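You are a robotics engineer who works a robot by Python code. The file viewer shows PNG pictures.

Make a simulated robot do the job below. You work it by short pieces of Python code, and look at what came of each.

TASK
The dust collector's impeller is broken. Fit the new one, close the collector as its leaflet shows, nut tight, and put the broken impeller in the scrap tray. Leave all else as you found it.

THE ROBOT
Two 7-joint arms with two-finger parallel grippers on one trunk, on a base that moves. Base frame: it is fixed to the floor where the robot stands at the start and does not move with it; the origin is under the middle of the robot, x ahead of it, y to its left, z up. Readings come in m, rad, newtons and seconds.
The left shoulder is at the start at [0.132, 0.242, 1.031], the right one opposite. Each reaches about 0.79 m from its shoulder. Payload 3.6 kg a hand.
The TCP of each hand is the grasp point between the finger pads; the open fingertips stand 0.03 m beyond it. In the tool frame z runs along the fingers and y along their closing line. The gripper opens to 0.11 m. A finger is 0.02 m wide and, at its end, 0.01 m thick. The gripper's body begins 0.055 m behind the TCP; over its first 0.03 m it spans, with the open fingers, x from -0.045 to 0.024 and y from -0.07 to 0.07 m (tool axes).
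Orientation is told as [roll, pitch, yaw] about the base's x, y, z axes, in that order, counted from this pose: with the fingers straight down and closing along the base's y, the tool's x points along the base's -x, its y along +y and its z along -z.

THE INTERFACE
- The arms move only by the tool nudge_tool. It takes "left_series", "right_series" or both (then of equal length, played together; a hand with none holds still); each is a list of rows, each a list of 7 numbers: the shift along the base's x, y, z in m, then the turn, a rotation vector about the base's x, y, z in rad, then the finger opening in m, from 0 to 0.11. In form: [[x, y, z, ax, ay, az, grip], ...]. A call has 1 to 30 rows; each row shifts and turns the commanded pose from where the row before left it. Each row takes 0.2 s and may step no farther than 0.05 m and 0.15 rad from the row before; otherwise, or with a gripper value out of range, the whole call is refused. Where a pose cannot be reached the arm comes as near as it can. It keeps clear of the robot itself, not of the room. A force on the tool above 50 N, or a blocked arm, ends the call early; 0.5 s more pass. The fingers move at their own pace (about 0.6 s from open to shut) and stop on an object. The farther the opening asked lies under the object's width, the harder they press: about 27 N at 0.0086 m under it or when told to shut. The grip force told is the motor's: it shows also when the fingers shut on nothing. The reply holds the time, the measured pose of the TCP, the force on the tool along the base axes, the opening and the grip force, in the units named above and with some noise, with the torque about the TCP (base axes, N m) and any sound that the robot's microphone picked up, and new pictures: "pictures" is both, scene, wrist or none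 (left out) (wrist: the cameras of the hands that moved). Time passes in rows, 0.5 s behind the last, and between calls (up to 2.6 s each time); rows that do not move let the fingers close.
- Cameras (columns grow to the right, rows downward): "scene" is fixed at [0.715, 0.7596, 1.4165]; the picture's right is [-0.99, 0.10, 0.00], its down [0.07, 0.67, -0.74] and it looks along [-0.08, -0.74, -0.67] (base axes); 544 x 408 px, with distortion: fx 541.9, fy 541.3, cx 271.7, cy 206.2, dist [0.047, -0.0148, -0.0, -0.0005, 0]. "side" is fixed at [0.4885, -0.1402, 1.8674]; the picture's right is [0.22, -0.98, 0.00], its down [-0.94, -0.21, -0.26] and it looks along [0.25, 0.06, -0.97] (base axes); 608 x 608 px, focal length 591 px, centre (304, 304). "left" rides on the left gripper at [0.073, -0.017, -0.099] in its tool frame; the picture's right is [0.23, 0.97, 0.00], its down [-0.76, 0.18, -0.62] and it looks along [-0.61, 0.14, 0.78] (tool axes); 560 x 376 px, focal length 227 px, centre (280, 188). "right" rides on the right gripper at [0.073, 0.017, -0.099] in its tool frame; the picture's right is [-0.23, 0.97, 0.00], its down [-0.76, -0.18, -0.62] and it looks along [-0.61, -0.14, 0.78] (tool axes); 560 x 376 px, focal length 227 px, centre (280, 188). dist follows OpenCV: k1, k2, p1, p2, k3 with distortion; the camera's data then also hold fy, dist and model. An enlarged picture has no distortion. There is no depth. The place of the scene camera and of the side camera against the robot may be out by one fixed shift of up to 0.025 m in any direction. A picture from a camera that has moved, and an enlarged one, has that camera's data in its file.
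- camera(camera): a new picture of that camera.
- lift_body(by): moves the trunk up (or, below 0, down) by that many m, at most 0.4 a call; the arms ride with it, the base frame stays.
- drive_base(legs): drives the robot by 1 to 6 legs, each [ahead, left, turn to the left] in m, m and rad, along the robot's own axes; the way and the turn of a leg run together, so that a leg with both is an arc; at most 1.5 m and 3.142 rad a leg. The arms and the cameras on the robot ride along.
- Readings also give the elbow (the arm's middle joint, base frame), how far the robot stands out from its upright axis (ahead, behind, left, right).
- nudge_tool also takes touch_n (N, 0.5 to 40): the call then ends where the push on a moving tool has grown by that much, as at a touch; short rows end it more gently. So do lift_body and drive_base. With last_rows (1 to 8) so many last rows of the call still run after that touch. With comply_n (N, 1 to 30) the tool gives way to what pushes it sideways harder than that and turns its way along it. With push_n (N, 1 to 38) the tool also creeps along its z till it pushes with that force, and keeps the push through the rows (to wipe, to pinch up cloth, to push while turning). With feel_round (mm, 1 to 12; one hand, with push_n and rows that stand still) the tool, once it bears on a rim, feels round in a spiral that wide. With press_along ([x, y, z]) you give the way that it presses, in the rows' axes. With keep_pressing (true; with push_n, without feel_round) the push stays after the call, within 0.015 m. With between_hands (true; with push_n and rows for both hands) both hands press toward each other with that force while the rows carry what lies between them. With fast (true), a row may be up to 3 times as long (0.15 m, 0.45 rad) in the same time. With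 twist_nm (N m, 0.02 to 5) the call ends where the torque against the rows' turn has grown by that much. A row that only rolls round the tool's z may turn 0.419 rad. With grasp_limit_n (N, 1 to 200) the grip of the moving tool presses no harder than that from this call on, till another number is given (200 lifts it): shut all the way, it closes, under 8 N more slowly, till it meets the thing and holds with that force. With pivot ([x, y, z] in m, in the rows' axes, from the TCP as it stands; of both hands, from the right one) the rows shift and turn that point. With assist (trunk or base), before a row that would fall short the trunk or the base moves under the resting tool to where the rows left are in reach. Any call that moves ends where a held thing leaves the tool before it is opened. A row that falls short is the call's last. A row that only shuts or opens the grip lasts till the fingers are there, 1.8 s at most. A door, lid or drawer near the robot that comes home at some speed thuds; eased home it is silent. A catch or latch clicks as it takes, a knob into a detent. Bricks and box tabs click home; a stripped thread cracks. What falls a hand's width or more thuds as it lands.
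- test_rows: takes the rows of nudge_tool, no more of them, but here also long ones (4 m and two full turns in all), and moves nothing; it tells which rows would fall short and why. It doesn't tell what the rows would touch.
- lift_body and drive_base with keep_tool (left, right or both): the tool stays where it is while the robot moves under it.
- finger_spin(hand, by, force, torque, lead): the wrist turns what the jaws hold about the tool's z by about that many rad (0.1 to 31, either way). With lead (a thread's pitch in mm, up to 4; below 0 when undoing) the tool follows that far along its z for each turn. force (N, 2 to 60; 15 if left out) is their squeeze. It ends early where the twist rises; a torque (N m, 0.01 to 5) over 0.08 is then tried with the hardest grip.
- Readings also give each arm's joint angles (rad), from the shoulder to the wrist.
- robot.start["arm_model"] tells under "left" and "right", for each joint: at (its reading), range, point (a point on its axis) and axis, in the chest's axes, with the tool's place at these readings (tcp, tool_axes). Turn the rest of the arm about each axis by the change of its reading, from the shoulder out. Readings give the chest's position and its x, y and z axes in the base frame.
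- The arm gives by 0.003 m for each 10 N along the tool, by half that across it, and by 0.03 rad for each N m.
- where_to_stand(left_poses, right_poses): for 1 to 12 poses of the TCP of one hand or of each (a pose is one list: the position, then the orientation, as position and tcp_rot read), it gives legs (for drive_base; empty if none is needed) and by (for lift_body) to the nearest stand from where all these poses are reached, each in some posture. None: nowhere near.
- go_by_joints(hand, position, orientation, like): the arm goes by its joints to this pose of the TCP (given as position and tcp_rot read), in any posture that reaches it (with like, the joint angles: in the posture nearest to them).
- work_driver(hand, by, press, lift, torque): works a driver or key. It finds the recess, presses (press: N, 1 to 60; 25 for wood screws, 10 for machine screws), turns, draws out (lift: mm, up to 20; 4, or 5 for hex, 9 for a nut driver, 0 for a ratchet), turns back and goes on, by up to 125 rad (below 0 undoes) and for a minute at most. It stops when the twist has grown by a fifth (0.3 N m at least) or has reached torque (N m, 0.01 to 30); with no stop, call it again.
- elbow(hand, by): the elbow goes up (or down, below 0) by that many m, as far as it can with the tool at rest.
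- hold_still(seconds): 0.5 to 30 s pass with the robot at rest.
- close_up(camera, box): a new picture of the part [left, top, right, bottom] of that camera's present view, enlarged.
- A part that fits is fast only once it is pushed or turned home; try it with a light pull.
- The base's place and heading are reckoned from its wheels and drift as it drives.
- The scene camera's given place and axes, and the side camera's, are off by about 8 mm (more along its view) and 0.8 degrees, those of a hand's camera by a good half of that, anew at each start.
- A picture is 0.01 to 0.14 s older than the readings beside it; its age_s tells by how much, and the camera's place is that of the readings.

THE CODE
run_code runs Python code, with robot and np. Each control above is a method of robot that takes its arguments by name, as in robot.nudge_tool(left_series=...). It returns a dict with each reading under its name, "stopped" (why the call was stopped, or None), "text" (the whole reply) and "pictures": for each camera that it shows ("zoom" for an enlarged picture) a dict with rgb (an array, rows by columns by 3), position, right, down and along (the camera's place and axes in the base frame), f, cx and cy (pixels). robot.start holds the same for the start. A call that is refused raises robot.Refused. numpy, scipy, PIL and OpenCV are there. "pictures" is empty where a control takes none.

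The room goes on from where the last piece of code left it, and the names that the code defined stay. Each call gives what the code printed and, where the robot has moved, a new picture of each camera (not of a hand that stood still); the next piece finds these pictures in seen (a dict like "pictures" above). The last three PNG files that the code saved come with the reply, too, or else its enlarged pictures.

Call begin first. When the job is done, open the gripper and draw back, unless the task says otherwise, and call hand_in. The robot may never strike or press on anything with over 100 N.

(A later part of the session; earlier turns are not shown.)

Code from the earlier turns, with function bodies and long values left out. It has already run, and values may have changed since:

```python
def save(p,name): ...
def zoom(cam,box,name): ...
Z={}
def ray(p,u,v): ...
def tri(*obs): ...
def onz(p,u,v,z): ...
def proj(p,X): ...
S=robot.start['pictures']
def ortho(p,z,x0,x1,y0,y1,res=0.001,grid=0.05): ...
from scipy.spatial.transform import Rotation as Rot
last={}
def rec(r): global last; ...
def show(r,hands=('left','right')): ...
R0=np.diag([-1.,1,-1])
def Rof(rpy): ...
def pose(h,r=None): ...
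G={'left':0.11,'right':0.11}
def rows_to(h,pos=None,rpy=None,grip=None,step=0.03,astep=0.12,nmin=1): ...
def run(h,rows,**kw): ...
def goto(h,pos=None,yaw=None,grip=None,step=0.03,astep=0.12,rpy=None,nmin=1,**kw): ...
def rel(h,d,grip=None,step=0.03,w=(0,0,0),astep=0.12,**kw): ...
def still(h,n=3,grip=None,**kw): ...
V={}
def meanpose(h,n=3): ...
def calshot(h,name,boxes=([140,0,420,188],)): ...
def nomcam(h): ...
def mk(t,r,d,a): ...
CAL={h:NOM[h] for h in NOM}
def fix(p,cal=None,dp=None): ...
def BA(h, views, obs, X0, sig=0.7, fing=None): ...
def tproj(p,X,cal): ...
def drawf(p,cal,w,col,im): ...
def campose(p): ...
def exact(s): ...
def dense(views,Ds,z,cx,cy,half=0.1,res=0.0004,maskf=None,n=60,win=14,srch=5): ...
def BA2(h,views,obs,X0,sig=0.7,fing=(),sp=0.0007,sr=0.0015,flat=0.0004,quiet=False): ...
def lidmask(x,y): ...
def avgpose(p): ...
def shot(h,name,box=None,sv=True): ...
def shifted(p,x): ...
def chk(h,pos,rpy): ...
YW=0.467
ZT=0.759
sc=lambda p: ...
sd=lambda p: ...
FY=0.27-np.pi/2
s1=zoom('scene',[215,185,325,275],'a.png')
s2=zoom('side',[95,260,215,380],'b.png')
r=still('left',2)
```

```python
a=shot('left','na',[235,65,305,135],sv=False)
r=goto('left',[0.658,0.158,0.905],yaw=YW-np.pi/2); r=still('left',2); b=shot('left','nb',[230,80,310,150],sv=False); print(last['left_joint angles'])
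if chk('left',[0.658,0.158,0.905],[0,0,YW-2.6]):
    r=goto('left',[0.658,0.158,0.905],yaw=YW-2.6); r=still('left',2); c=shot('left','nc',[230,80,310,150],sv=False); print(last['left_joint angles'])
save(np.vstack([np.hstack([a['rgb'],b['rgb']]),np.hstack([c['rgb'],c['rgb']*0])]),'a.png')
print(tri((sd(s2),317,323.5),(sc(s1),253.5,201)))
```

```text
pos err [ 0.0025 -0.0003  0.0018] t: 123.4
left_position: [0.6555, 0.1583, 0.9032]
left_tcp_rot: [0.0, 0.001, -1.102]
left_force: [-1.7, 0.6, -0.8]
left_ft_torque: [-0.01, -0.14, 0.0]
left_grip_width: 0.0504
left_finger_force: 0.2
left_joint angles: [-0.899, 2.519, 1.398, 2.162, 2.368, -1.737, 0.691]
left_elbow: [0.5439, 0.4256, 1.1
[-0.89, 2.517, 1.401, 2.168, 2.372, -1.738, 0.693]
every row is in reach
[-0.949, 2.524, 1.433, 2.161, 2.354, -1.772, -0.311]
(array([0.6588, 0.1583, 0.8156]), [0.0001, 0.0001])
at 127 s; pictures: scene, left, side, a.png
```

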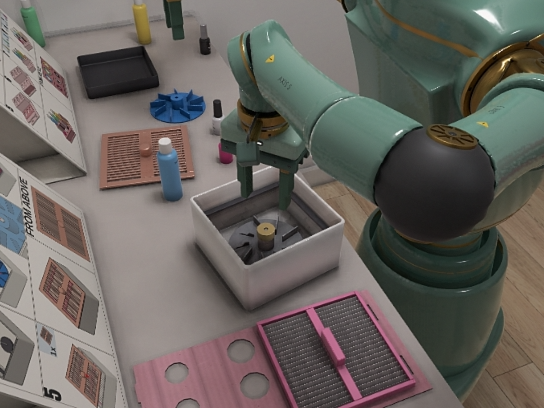

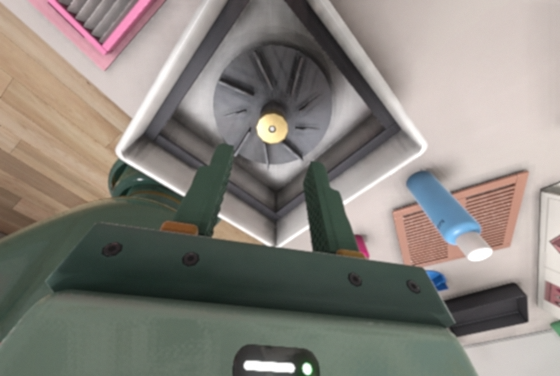

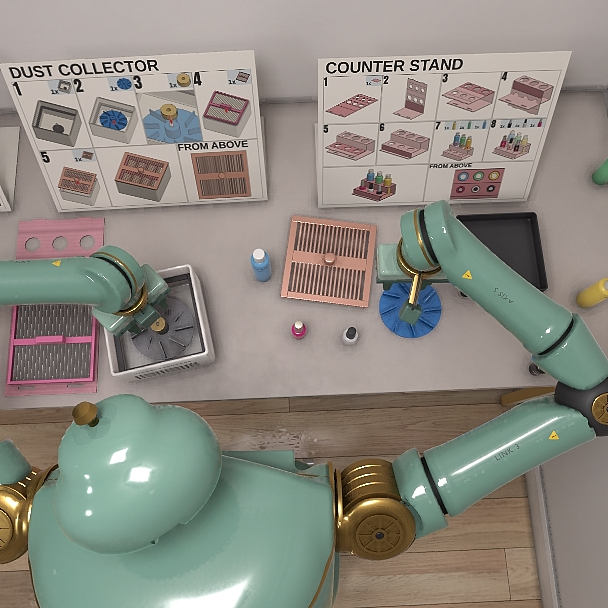

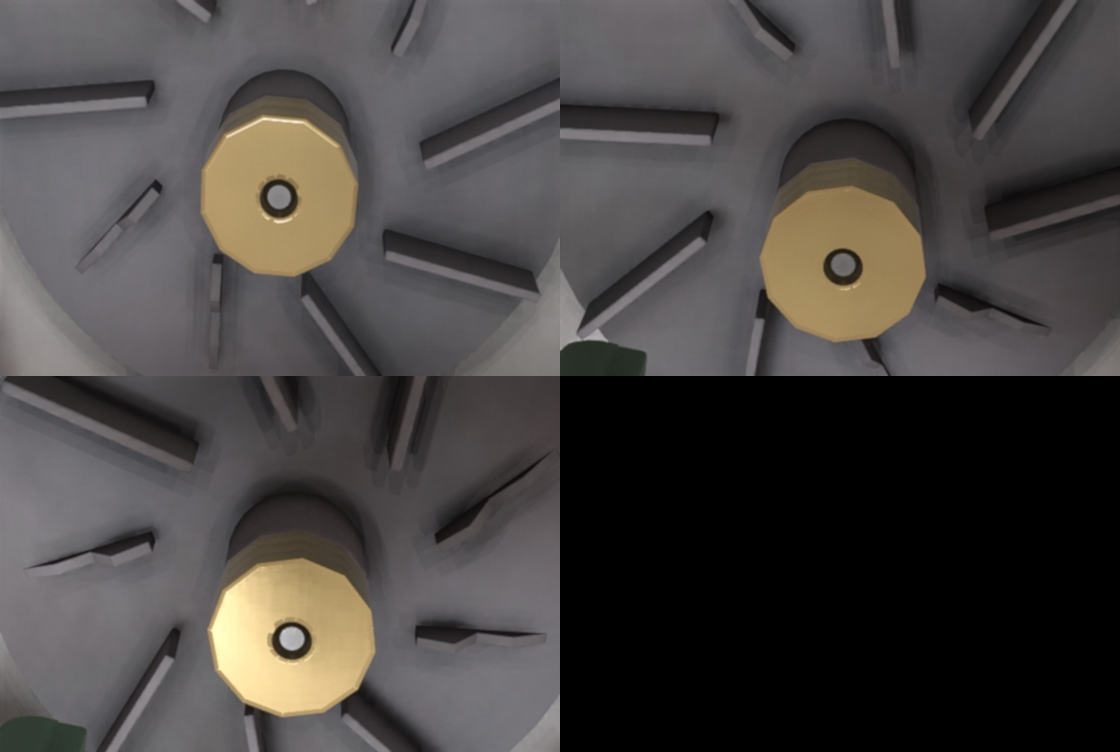

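```python
a,b,c=V['na'],V['nb'],V['nc']
N,e=tri((a,279,198.5),(b,283,266),(c,292,263.5)); print(N,e)
for p,uv in((a,(279,198.5)),(b,(283,266)),(c,(292,263.5))): print(onz(p,*uv,0.817))
for p,uvs in((a,[(201,200),(358,193),(304,274),(262,275)]),(b,[(201,262),(366,272),(291,187),(274,342)]),(c,[(208,252),(375,270),(303,182),(284,341)])):
    for uv in uvs:
        X=onz(p,*uv,N[2])-N; print(round(np.hypot(*X[:2]),4), round(np.degrees(np.arctan2(X[1],X[0]))%30,1),end=' | ')
    print()
s1=Z['in_scene']
def zat(p,u,v,xy):
    o,d=ray(p,u,v); t=((np.array(xy)-o[:2])@d[:2])/(d[:2]@d[:2]); return (o+t*d)[2]
dv=np.array([0.715,0.74])-N[:2]; dv/=np.linalg.norm(dv)
print('nut top front',zat(sc(s1),253,231,N[:2]+dv*0.0135),'nut bottom',zat(sc(s1),253,256,N[:2]+dv*0.0135),'hub foot',zat(sc(s1),253,302,N[:2]+dv*0.013))
print('blade top',tri((sd(Z['in_side']),497,334),(sc(s1),198,138)), tri((sd(Z['in_side']),458,437),(sc(s1),308,140)))
```

```text
[0.6582 0.158  0.8169] [0.0002, 0.0003, 0.0002]
[0.6582 0.1579 0.817 ]
[0.6583 0.1584 0.817 ]
[0.6581 0.1579 0.817 ]
0.0135 23.7 | 0.0134 26.9 | 0.0137 9.5 | 0.0138 7.9 | 
0.0132 6.0 | 0.0141 6.1 | 0.0136 1.9 | 0.0138 3.2 | 
0.0137 3.3 | 0.0135 5.0 | 0.0133 2.6 | 0.0142 3.7 | 
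nut top front 0.8148281570547394 nut bottom 0.8029060263785526 hub foot 0.7797927899789824
blade top (array([0.6736, 0.1009, 0.7917]), [0.0009, 0.0009]) (array([0.6343, 0.1042, 0.7901]), [0.0007, 0.0007])
at 127 s; pictures: none, as the robot has not moved
```

```python
AX=np.array([0.6582,0.1580])
def settle(h,pos,yaw,n=3,grip=None):
    # averages the two noisy pose readings and corrects
    for i in range(n):
        r=still(h,2,grip=grip); p=shot(h,'_t',sv=False)
        e=np.array(pos)-p['tp']; w=Rot.from_matrix(Rof([0,0,yaw])@p['tR'].T).as_rotvec()
        if np.linalg.norm(e)<0.0007 and np.linalg.norm(w)<0.004: break
        run(h,[[*(0.7*e),*(0.7*w),G[h]]])
    r=still(h,2); p=shot(h,'_t',sv=False)
    print('settled',p['tp'],Rot.from_matrix(p['tR']@R0).as_euler('xyz'))
    return r
NY=np.radians(-130)
r=goto('left',[*AX,0.86],yaw=NY,grip=0.042,step=0.01)
settle('left',[*AX,0.86],NY)
r=rel('left',[0,0,-0.0225],step=0.003,touch_n=3); r=still('left',2); show(r,['left'])
a=shot('left','a',[220,120,320,187])
s=zoom('scene',[235,200,300,255],'b.png')
```

```text
settled [0.6575 0.1587 0.8605] [ 0.0026 -0.0024 -2.2677]
t 134.7 stopped None
left pos [0.6576 0.1569 0.8381] rot [0.003, -0.004, -2.267] F [0.6, -0.2, 0.1] T [-0.02, -0.01, 0.01] w 0.0421 gf 0.0
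at 135 s; pictures: scene, left, side, a.png, b.png
```

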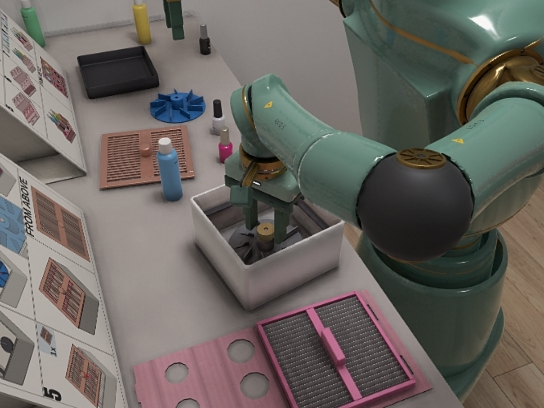

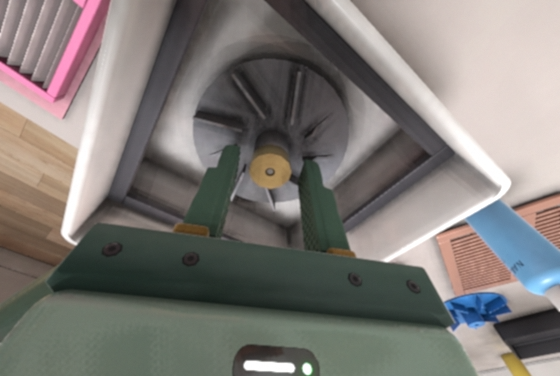

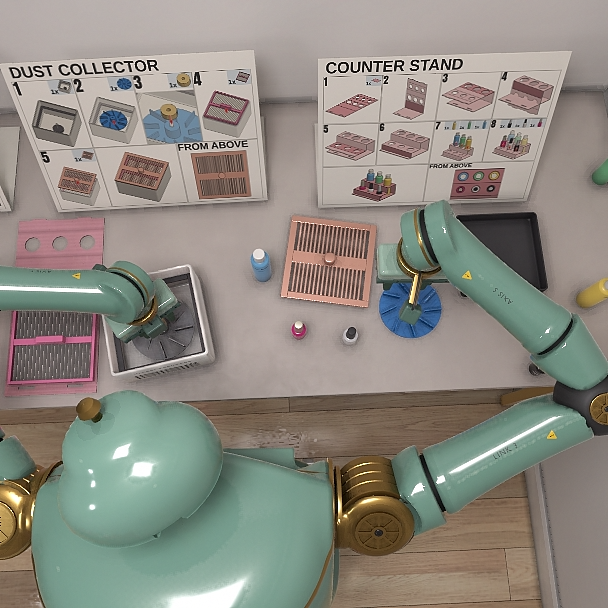

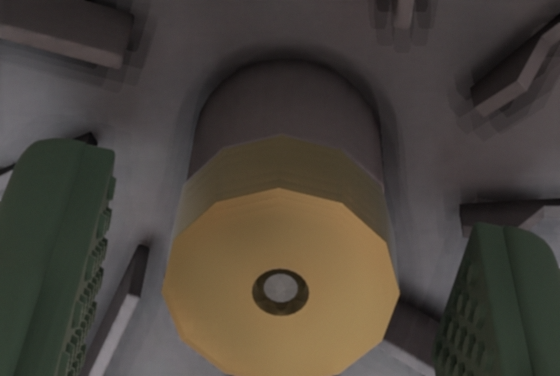

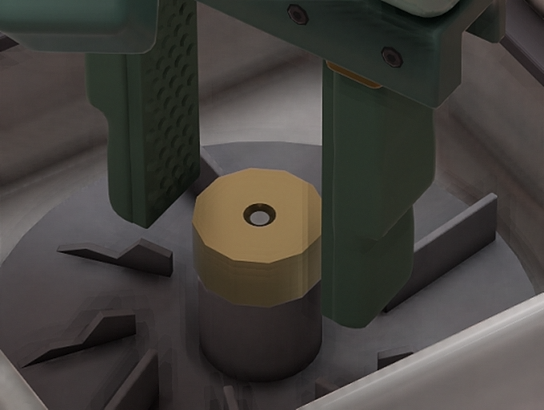

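```python
def intool(p,u,v,zt):
    t,Rc=CAL[p['hand']]; d=Rc@np.array([(u-p['cx'])/p['f'],(v-p['cy'])/p['f'],1]); return t+d*(zt-t[2])/d[2]
print(V['a']['tp'],intool(V['a'],280.5,292,0.0213))
off=intool(V['a'],280.5,292,0.0213); off[2]=0
d=V['a']['tR']@off; d[2]=-0.001
print(d)
r=rel('left',d); r=still('left',2)
r=still('left',1,grip=0.0,grasp_limit_n=40); r=still('left',4); show(r,['left'])
NUT_POSE0=(np.array(r['left_position']),np.array(r['left_tcp_rot']))
n0=shot('left','nut_grip0',[220,120,320,187],sv=False)
sd0=zoom('scene',[175,150,365,320],'_s.png')
for i in range(3):
    r=rel('left',[0,0,0],w=[0,0,0.06],astep=0.02,twist_nm=0.6); r=still('left',2); show(r,['left'])
    if r['stopped']: break
n1=shot('left','nut_grip1',[220,120,320,187],sv=False)
sd1=zoom('scene',[175,150,365,320],'_s.png')
save(np.hstack([n0['rgb'],n1['rgb']]),'a.png'); save(np.hstack([sd0['rgb'],sd1['rgb']]),'b.png')
```

```text
[0.6583 0.1574 0.8375] [ 0.0004 -0.0001  0.0213]
[ 0.0001  0.0004 -0.001 ]
t 137.2 stopped None
left pos [0.6578 0.1577 0.8353] rot [-0.001, -0.004, -2.264] F [-1.2, 0.9, 0.3] T [0.04, 0.03, 0.07] w 0.0254 gf 26.8
t 138.5 stopped None
left pos [0.6575 0.1575 0.8353] rot [0.002, 0.0, -2.21] F [1.0, 4.1, 0.5] T [0.02, -0.02, -0.05] w 0.0253 gf 27.6
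t 139.9 stopped None
left pos [0.6576 0.1575 0.8353] rot [0.0, -0.002, -2.143] F [-2.0, -0.4, 0.1] T [0.01, -0.02, -0.06] w 0.0253 gf 27.2
t 141.3 stopped None
left pos [0.6575 0.1575 0.8354] rot [0.0, -0.003, -2.089] F [0.7, -0.9, 0.3] T [0.0, -0.06, -0.03] w 0.0253 gf 27.4
at 141 s; pictures: scene, left, side, _s.png, a.png, b.png
```

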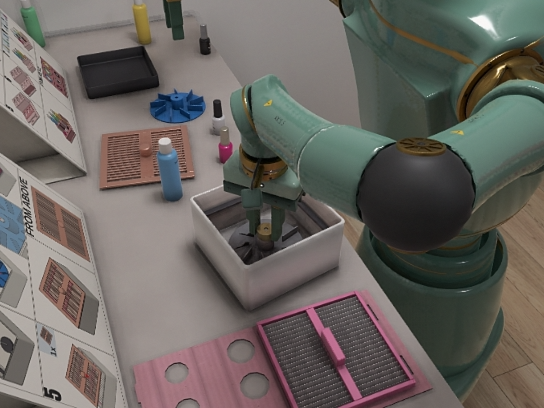

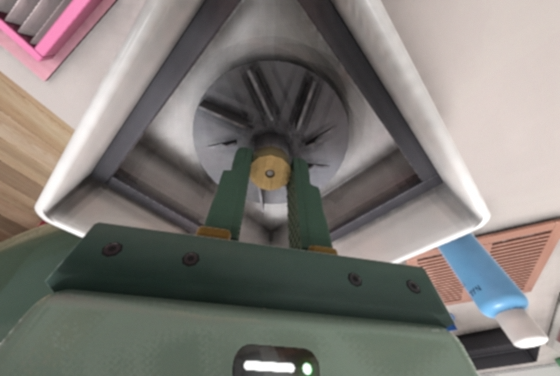

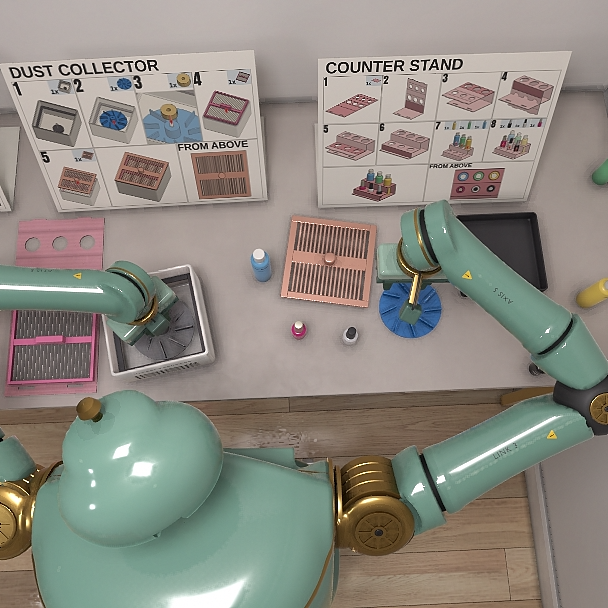

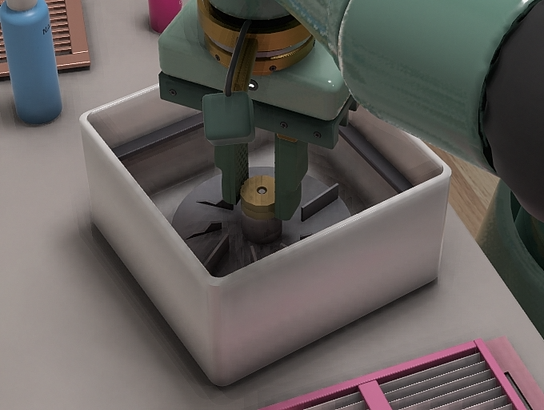

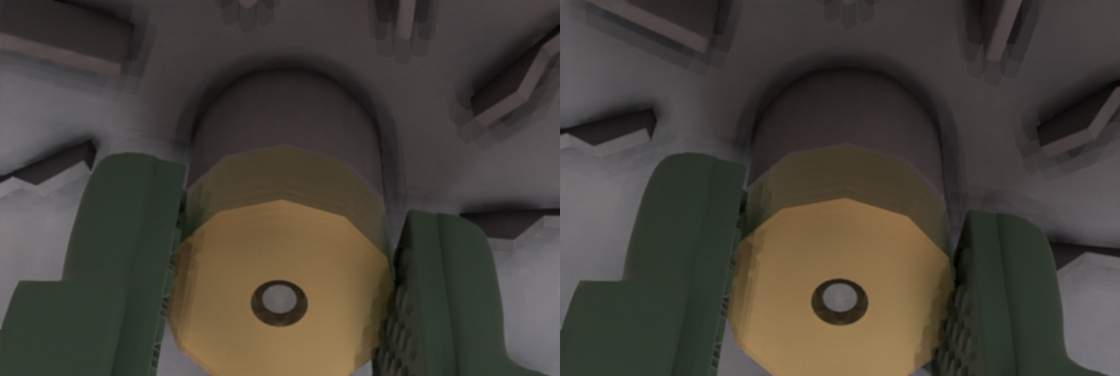

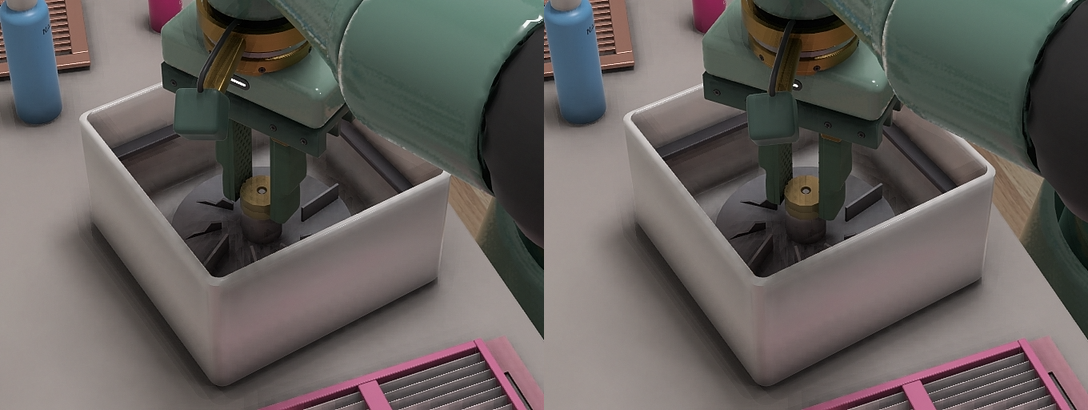

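```python
ref0=zoom('scene',[245,210,290,250],'_s.png')
for i in range(3):
    r=rel('left',[0,0,0.00005],w=[0,0,0.3],astep=0.06,twist_nm=0.4); r=still('left',2); show(r,['left'])
    if r['stopped']: break
r=rec(robot.finger_spin(hand='left',by=-5.2,force=15,lead=-1.0)); print(r['text'])
G['left']=r['left_grip_width']
ref1=zoom('scene',[245,210,290,250],'_s.png')
save(np.hstack([ref0['rgb'],ref1['rgb']]),'a.png')
n1=shot('left','b',[220,120,320,187])
```

```text
t 143.2 stopped None
left pos [0.6577 0.1577 0.8353] rot [-0.001, -0.002, -1.781] F [1.0, 2.8, 1.1] T [0.0, -0.03, -0.02] w 0.0253 gf 27.2
t 145.0 stopped None
left pos [0.6575 0.1578 0.8353] rot [0.0, -0.002, -1.483] F [1.6, -1.2, -0.1] T [0.03, -0.04, -0.02] w 0.0253 gf 27.2
t 146.9 stopped None
left pos [0.6573 0.1577 0.8354] rot [-0.001, 0.0, -1.183] F [2.1, -0.8, 0.0] T [0.0, -0.02, 0.02] w 0.0253 gf 26.9
t: 167.4
left_position: [0.6569, 0.159, 0.8358]
left_tcp_rot: [0.001, 0.002, 0.874]
left_force: [-0.2, 0.1, -1.3]
left_mean force: [-0.23, 0.39, -0.02]
left_ft_torque: [0.02, 0.02, 0.02]
left_grip_width: 0.0394
left_finger_force: 0.0
left_joint angles: [-0.836, 2.562, 1.194, 2.218, 2.187, -1.492, 2.615]
left_elbow: [0.5565, 0.4126, 1.1103]
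right_position: [0.7884, -0.2507, 0.9773]
right_tcp_rot: [0.003, -0.006, 0.236]
right_force: [0.1, -0.5, 1.6]
right_mean force: [0.07, -0.23, 0.1]
right_ft_torque: [0.0, -0.02, -0.01]
right_grip_width: 0.0447
right_finger_force: 0.1
right_joint angles: [2.587, 1.147, -1.85, 2.037, -1.939, 2.175, -3.014]
right_elbow: [0.639, -0.4942, 1.1051]
trunk travel left (down, up): [-0.141, 0.623]
robot x, y, heading: [0.2641, -0.056, 0.239]
stands out: [0.516, 0.312, 0.459, 0.585]
chest position: [0.381, -0.0282, 1.0209]
chest axes: [[0.9163, 0.2226, -0.3328], [-0.2361, 0.9717, 0.0001], [0.3234, 0.0785, 0.943]]
fingers rolled: -5.201
strokes: 3
at 167 s; pictures: scene, left, side, _s.png, a.png, b.png
```

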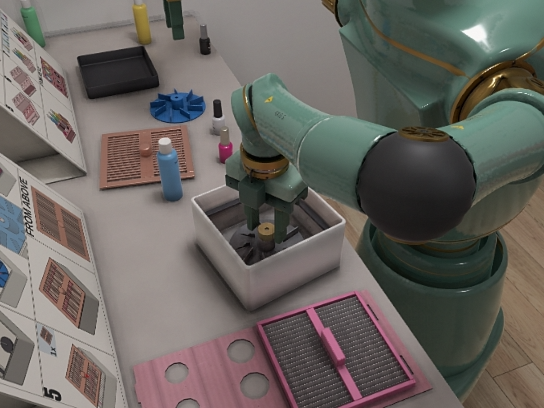

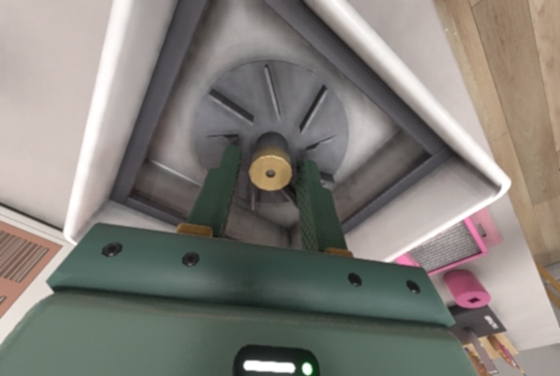

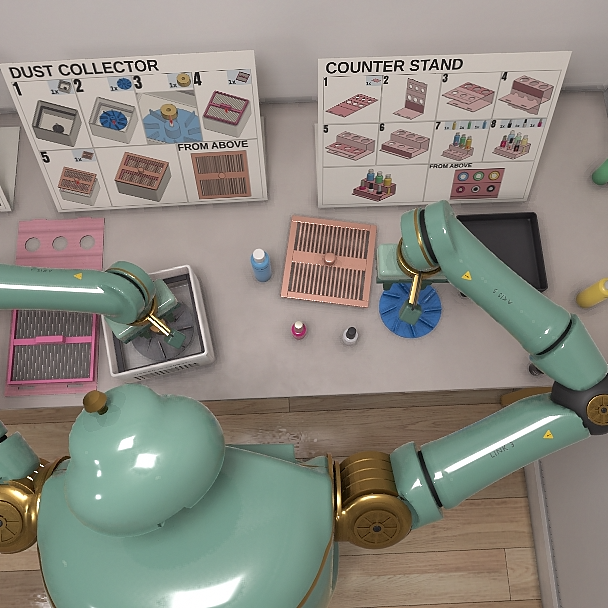

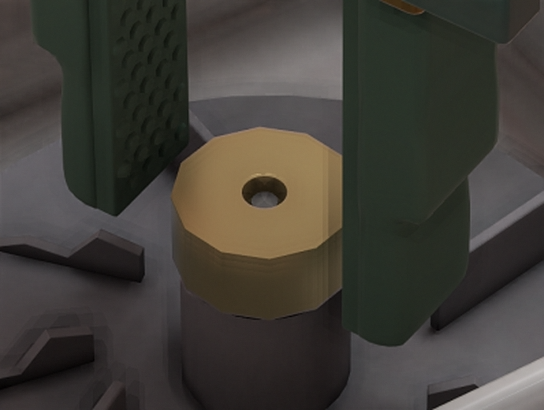

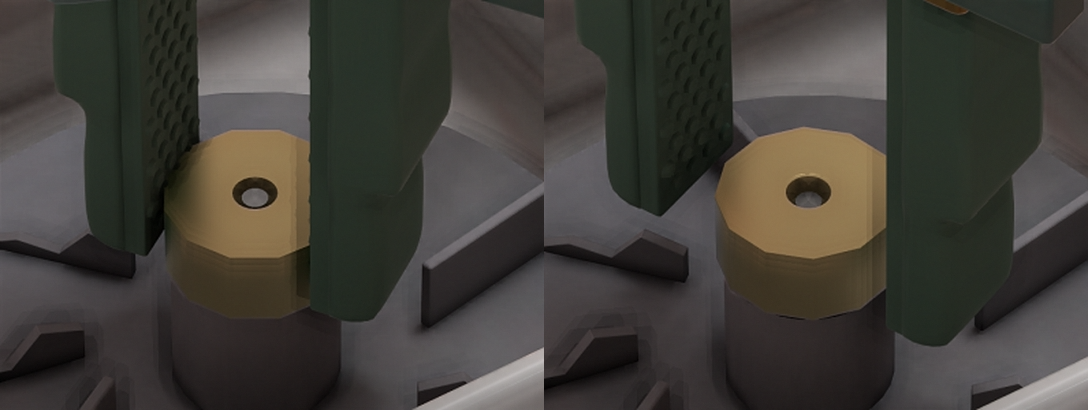

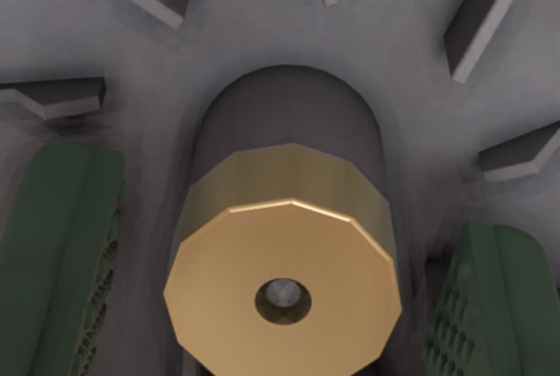

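```python
def brief(r):
    t=r['text']; print(t[t.find('chest axes'):].split('\n',1)[-1]); show(r,['left']); print(r['left_joint angles'], r['chest position'])
r=rec(robot.finger_spin(hand='left',by=-12.57,force=15,lead=-1.0)); brief(r)
G['left']=r['left_grip_width']
ref2=zoom('scene',[245,210,290,250],'_s.png')
save(np.hstack([ref1['rgb'],ref2['rgb']]),'a.png')
n1=shot('left','b',[220,120,320,187])
```

```text
fingers rolled: -12.566
strokes: 5
t 220.1 stopped None
left pos [0.6553 0.1593 0.8388] rot [0.003, 0.004, 0.876] F [-0.1, -0.5, -0.5] T [0.02, -0.01, 0.01] w 0.0394 gf 0.0
[-0.838, 2.56, 1.183, 2.215, 2.185, -1.485, 2.606] [0.3782, -0.0281, 1.0242]
at 220 s; pictures: scene, side, _s.png, a.png, b.png
```

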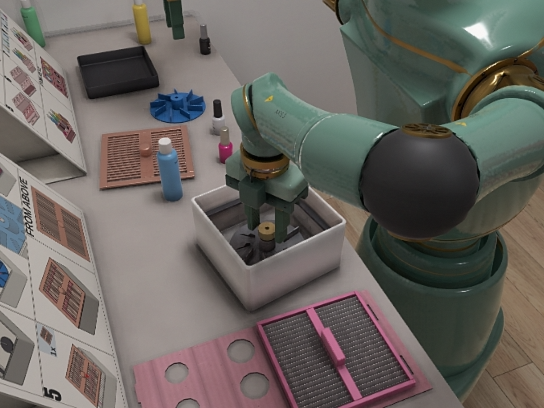

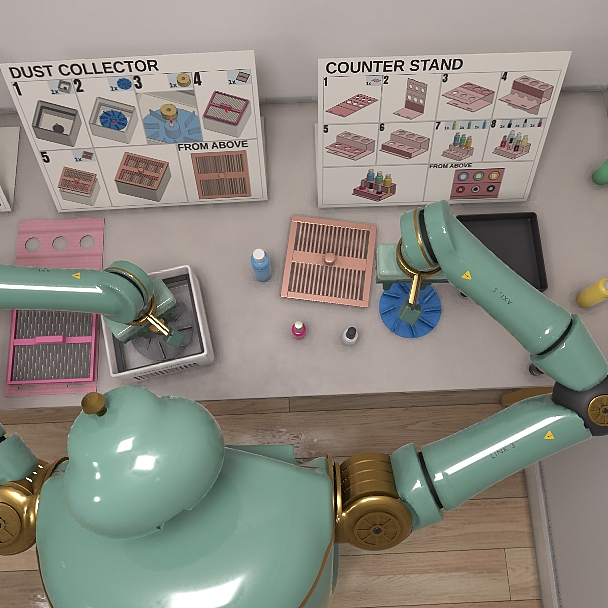

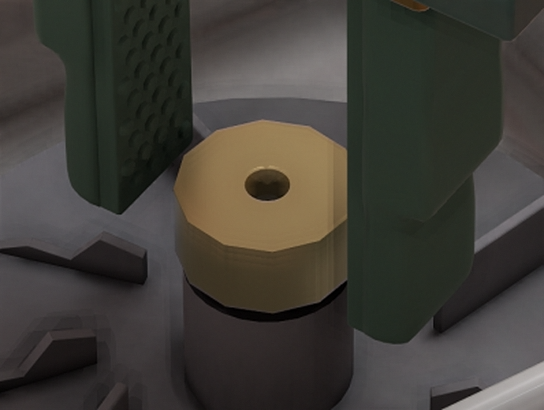

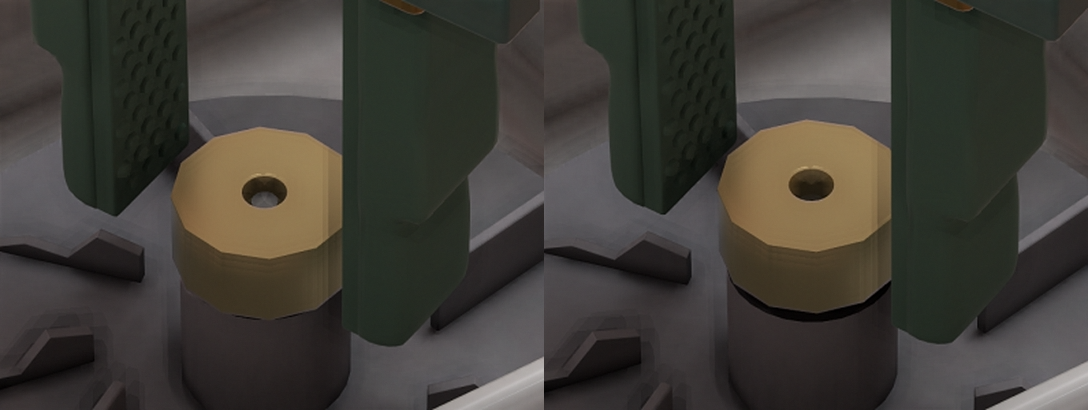

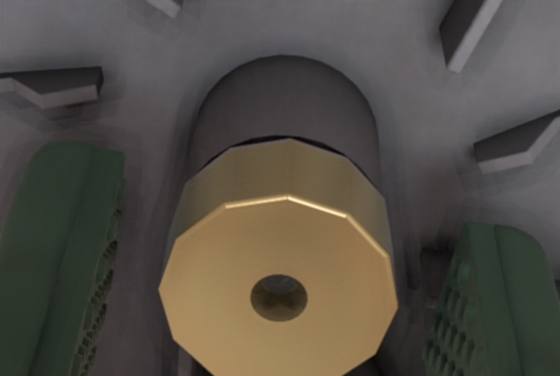

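```python
r=rec(robot.finger_spin(hand='left',by=-25,force=15,lead=-1.0)); brief(r)
G['left']=r['left_grip_width'] if r['left_finger_force']<3 else 0.0
ref3=zoom('scene',[245,210,290,250],'a.png')
n1=shot('left','b',[220,120,320,187])
```

```text
fingers rolled: -9.425
strokes: 4
stopped: it has come off its thread and is still held
t 259.4 stopped it has come off its thread and is still held
left pos [0.6559 0.1604 0.8467] rot [0.003, 0.013, 0.877] F [-0.6, 0.3, -0.3] T [0.02, 0.0, -0.04] w 0.0255 gf 16.0
[-0.763, 2.562, 1.148, 2.217, 2.232, -1.443, 2.564] [0.3816, -0.0281, 1.02]
at 259 s; pictures: scene, left, side, a.png, b.png
```

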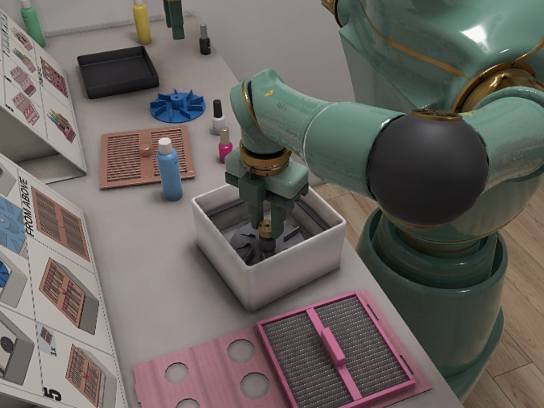

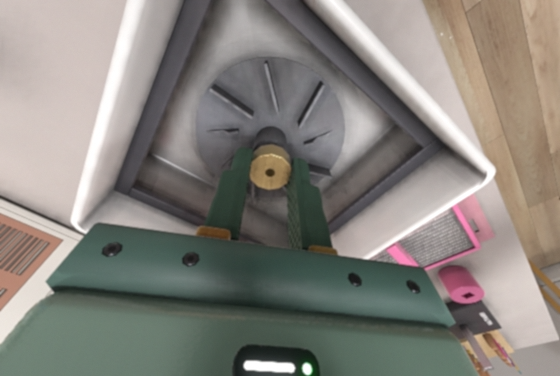

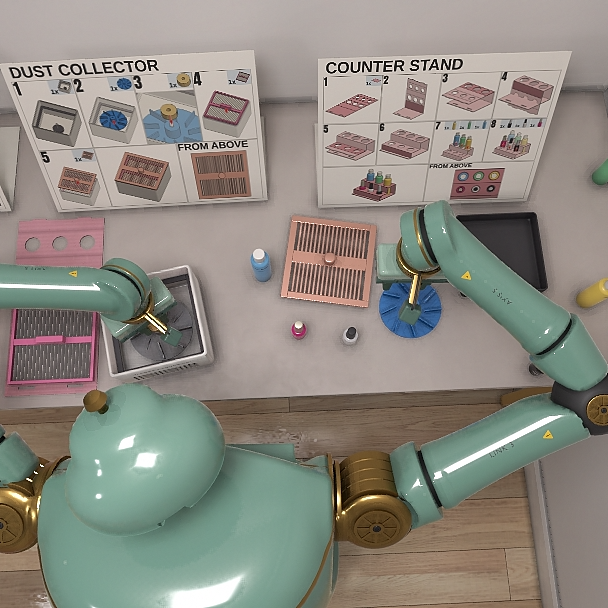

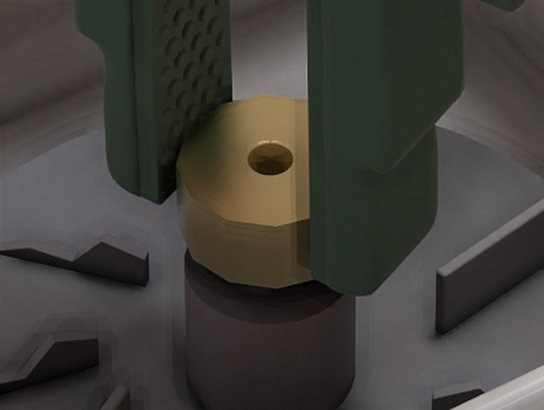

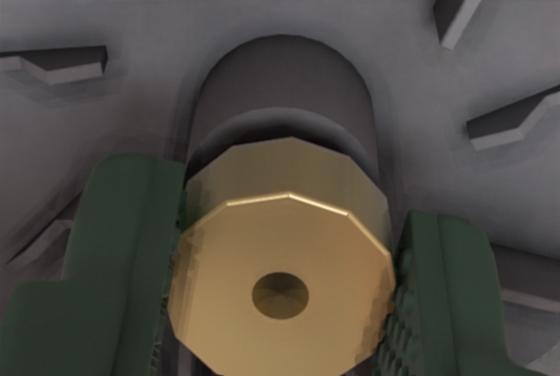

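```python
NUT_OFF=(np.array(r['left_position']),np.array(r['left_tcp_rot']))
G['left']=0.0
r=rel('left',[0,0,0.012],step=0.002,touch_n=5,grasp_limit_n=20); r=still('left',2); show(r,['left'])
n1=shot('left','nut_held',[220,100,340,200])
s=zoom('scene',[235,195,300,255],'a.png')
if not r['stopped']:
    r=rel('left',[0,0,0.08],step=0.012)
    r=goto('left',[0.60,0.42,0.98],yaw=0.24,step=0.025)
    show(r,['left'])
    s1=zoom('scene',[235,200,300,255],'b.png'); s2=zoom('side',[125,290,195,360],'_s.png')
```

```text
t 261.4 stopped None
left pos [0.6562 0.1594 0.8585] rot [0.003, 0.013, 0.877] F [-1.0, 0.6, -0.2] T [0.02, -0.01, -0.03] w 0.0255 gf 16.0
t 265.8 stopped None
left pos [0.5993 0.4201 0.9795] rot [-0.003, 0.003, 0.247] F [0.4, -0.1, -0.2] T [-0.01, -0.01, 0.04] w 0.0255 gf 16.0
at 266 s; pictures: scene, left, side, a.png, b.png, _s.png
```

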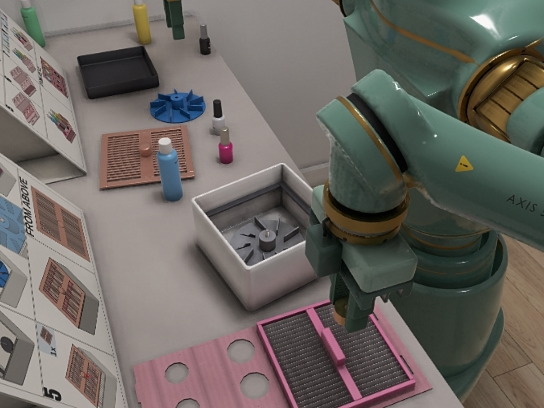

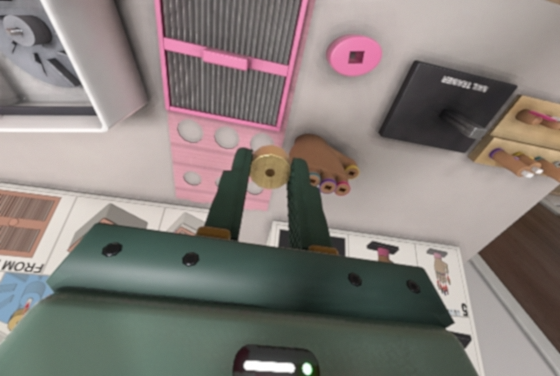

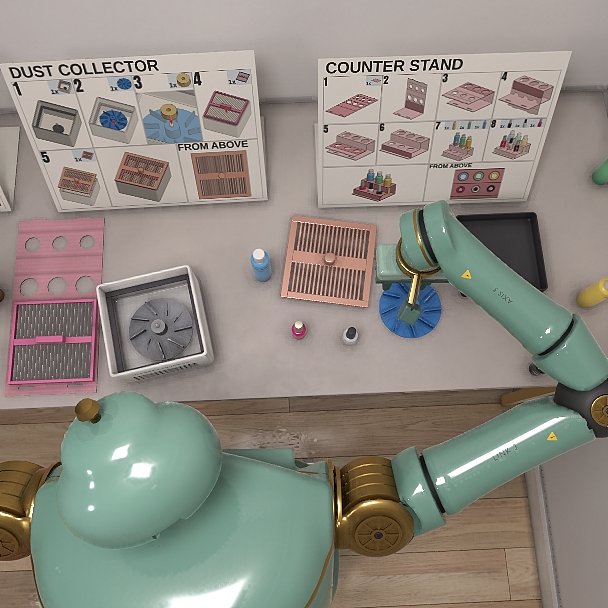

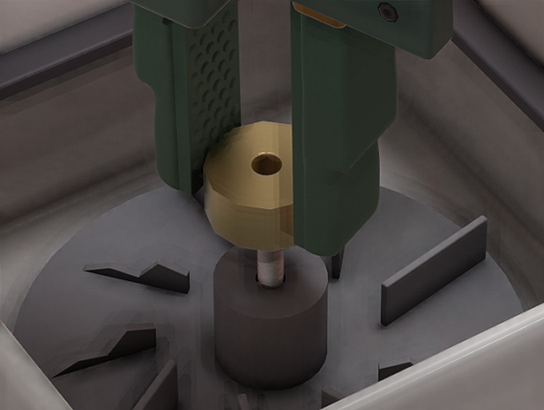

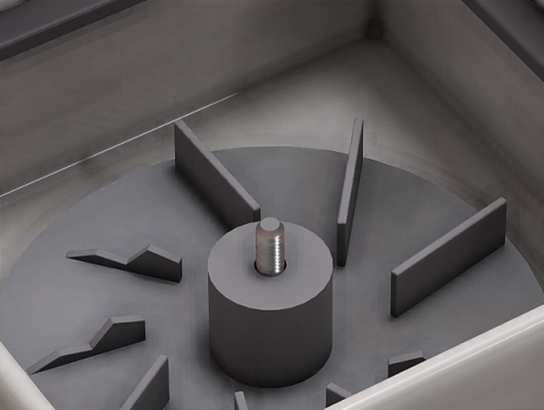

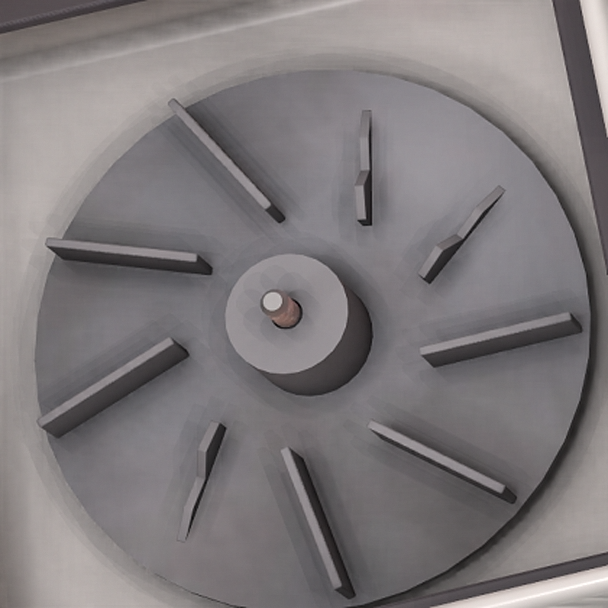

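```python
print(tri((sd(s2),273,302),(sc(s1),270.5,224)), tri((sd(s2),287,314),(sc(s1),271,265)))
r=goto('right',[0.75,-0.05,0.98],yaw=0.0,grip=0.045)
r=goto('right',[0.656,0.1595,0.96],yaw=0.0)
r=goto('right',[0.656,0.1595,0.90],yaw=-1.0)
r=still('right',2); a=shot('right','ha',[240,85,320,155],sv=False); print(last['right_joint angles'])
r=goto('right',[0.656,0.1595,0.90],yaw=0.7)
r=still('right',2); b=shot('right','hb',[240,85,320,155],sv=False); print(last['right_joint angles'])
r=goto('right',[0.656,0.1595,0.87],yaw=0.0)
r=still('right',2); c=shot('right','hc',[230,100,310,170],sv=False); print(last['right_joint angles'])
save(np.vstack([np.hstack([a['rgb'],b['rgb']]),np.hstack([c['rgb'],c['rgb']*0])]),'a.png')
```

```text
(array([0.6569, 0.1599, 0.815 ]), [0.0, 0.0]) (array([0.6569, 0.1599, 0.8031]), [0.0002, 0.0002])
pos err [-0.0028 -0.0003 -0.0026] t: 269.6
left_position: [0.5992, 0.4204, 0.9798]
left_tcp_rot: [-0.003, 0.001, 0.247]
left_force: [-0.7, 1.0, -0.7]
left_ft_torque: [-0.01, 0.01, 0.0]
left_grip_width: 0.0255
left_finger_force: 15.6
left_joint angles: [-0.482, 1.796, 1.178, 2.035, 2.719, -2.29, 1.539]
left_elbow: [0.3389, 0.5181, 1.
pos err [ 0.0011 -0.0002  0.0031] t: 271.8
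left_position: [0.5991, 0.4206, 0.9797]
left_tcp_rot: [-0.003, 0.001, 0.249]
left_force: [-0.2, -0.2, -0.5]
left_ft_torque: [-0.01, 0.0, -0.01]
left_grip_width: 0.0255
left_finger_force: 15.7
left_joint angles: [-0.482, 1.796, 1.178, 2.035, 2.719, -2.29, 1.539]
left_elbow: [0.3389, 0.5181, 
[2.108, -0.129, -1.6, 1.55, -1.937, 1.84, -0.812]
[2.21, -0.136, -1.684, 1.539, -1.768, 1.717, -2.492]
[2.098, -0.133, -1.684, 1.557, -1.888, 1.724, -1.773]
at 278 s; pictures: scene, right, side, a.png
```

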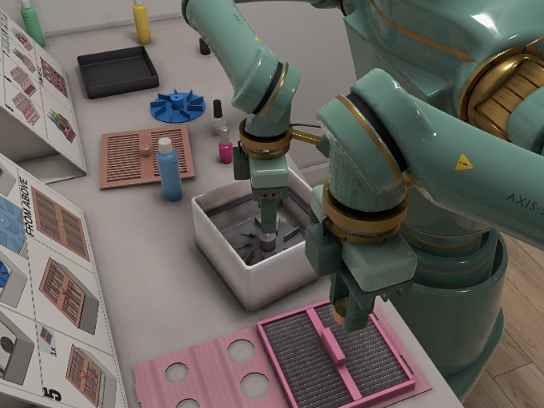

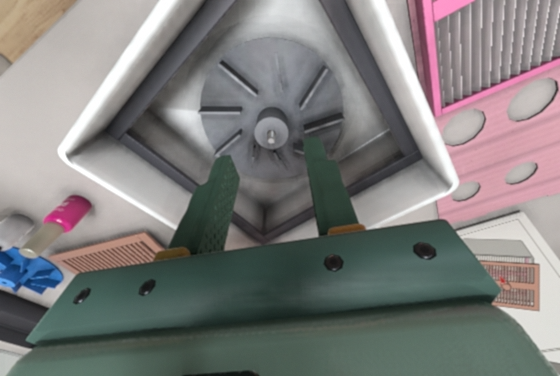

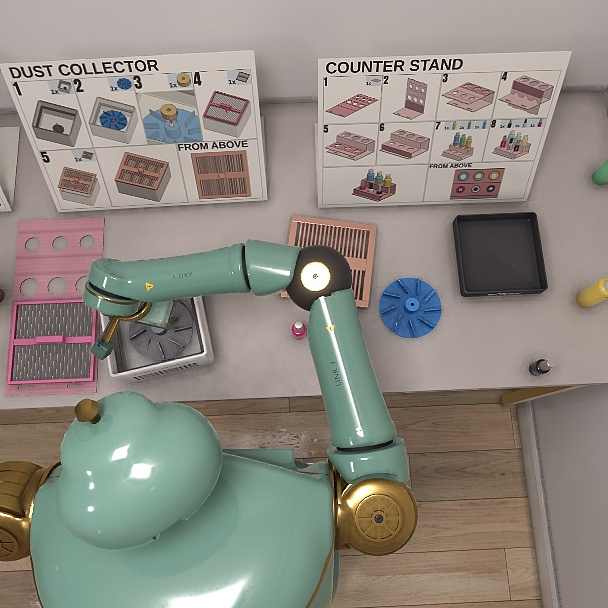

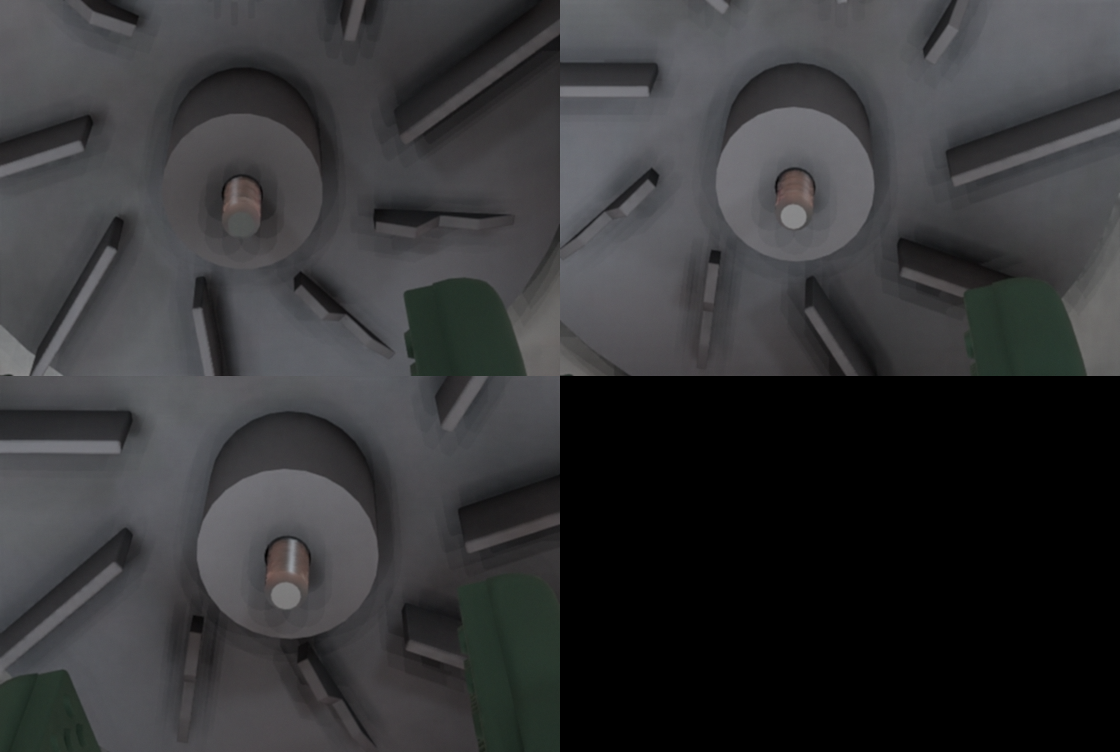

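```python
a,b,c=V['ha'],V['hb'],V['hc']
TIP,e=tri((a,240.5,222),(b,233.5,216.5),(c,286,219.5)); print(TIP,e)
HT,e=tri((a,242.5,193),(b,235.5,187),(c,288,181)); print(HT,e)
AX=(TIP[:2]+HT[:2])/2
settle('right',[*AX,0.85],0.0,grip=0.04)
r=rel('right',[0,0,-0.0245],step=0.003,touch_n=3); r=still('right',2); show(r,['right'])
a=shot('right','a',[215,120,325,210])
s=zoom('scene',[235,200,300,255],'b.png')
```

```text
[0.6558 0.1594 0.8135] [0.0005, 0.0003, 0.0007]
[0.6558 0.1593 0.8016] [0.0003, 0.0004, 0.0006]
settled [0.6554 0.1596 0.8504] [-0.0025  0.0007 -0.003 ]
t 285.3 stopped None
right pos [0.6558 0.1584 0.8262] rot [-0.004, -0.001, -0.003] F [0.3, 0.6, 0.1] T [0.03, 0.01, 0.02] w 0.04 gf 0.0
at 285 s; pictures: scene, right, side, a.png, b.png
```

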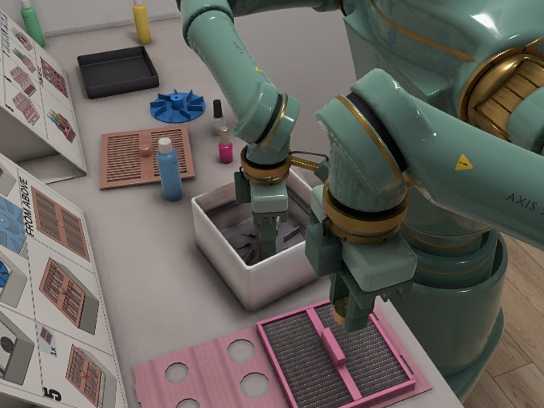

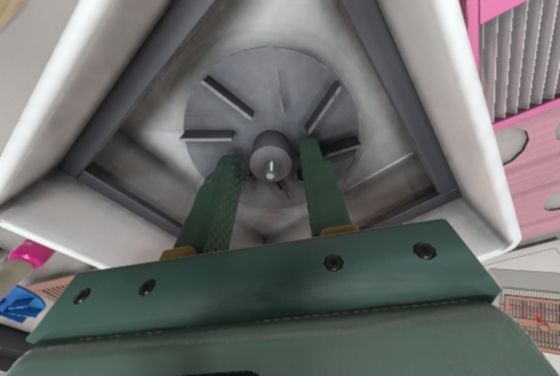

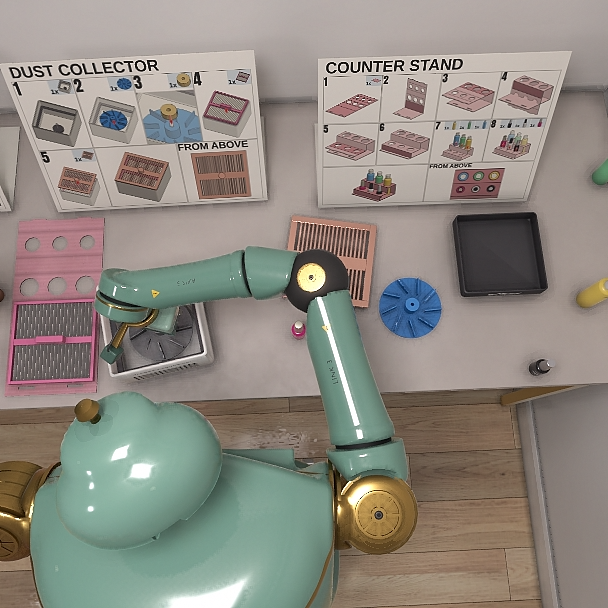

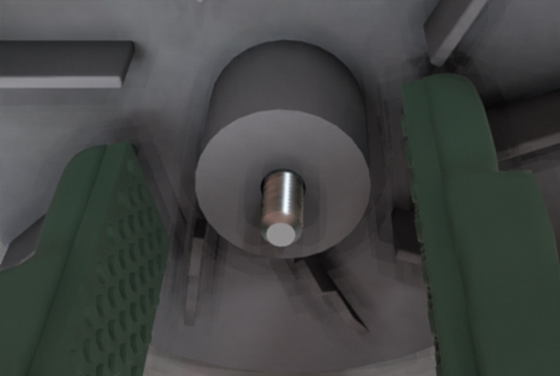

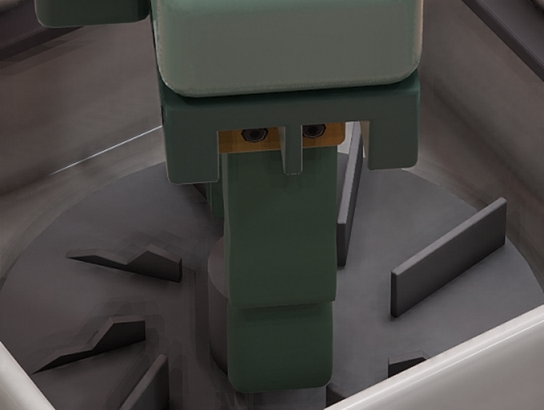

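```python
a=V['a']; zt=a['tp'][2]-0.8025
off=intool(a,283,186,zt); print(a['tp'],off, intool(a,280.5,235,zt-0.012))
off[2]=0; d=a['tR']@off; d[2]=-0.0015
r=rel('right',d,w=[0.002,0,0]); r=still('right',2)
r=still('right',1,grip=0.0,grasp_limit_n=25); r=still('right',4); show(r,['right'])
o0=shot('right','old_grip',[215,120,325,210]); print(o0['tp'])
IMP_POSE=(o0['tp'],o0['tR'])
for i in range(4):
    r=rel('right',[0,0,0.01],step=0.002,touch_n=5); r2=still('right',3); show(r2,['right'])
    if r['stopped']: break
o1=shot('right','old_up',[215,120,325,210]); print(o1['tp'])
q=zoom('scene',[175,150,365,320],'a.png')
```

```text
[0.6557 0.1588 0.8265] [0.0007 0.0008 0.024 ] [0.0004 0.0007 0.012 ]
t 287.9 stopped None
right pos [0.6547 0.1603 0.8247] rot [-0.004, 0.001, -0.003] F [-0.1, -0.3, 0.1] T [0.01, -0.06, 0.01] w 0.0232 gf 27.1
[0.655  0.1598 0.8259]
t 289.9 stopped None
right pos [0.6549 0.161  0.8338] rot [-0.004, -0.001, -0.003] F [1.8, -0.4, -1.3] T [0.0, -0.05, 0.02] w 0.0232 gf 26.6
t 291.9 stopped None
right pos [0.6563 0.16   0.8434] rot [-0.004, 0.001, -0.003] F [-0.3, 0.0, -0.1] T [0.05, 0.02, 0.03] w 0.0232 gf 26.7
t 293.9 stopped None
right pos [0.6551 0.1593 0.8529] rot [-0.004, -0.001, -0.003] F [0.7, 0.0, -0.5] T [0.03, -0.04, -0.02] w 0.0232 gf 26.6
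t 296.0 stopped None
right pos [0.6541 0.1601 0.8651] rot [-0.004, 0.001, -0.003] F [0.7, 0.5, -0.8] T [0.02, -0.04, -0.01] w 0.0232 gf 26.4
[0.6544 0.1605 0.865 ]
at 296 s; pictures: scene, right, side, old_grip.png, old_up.png, a.png
```

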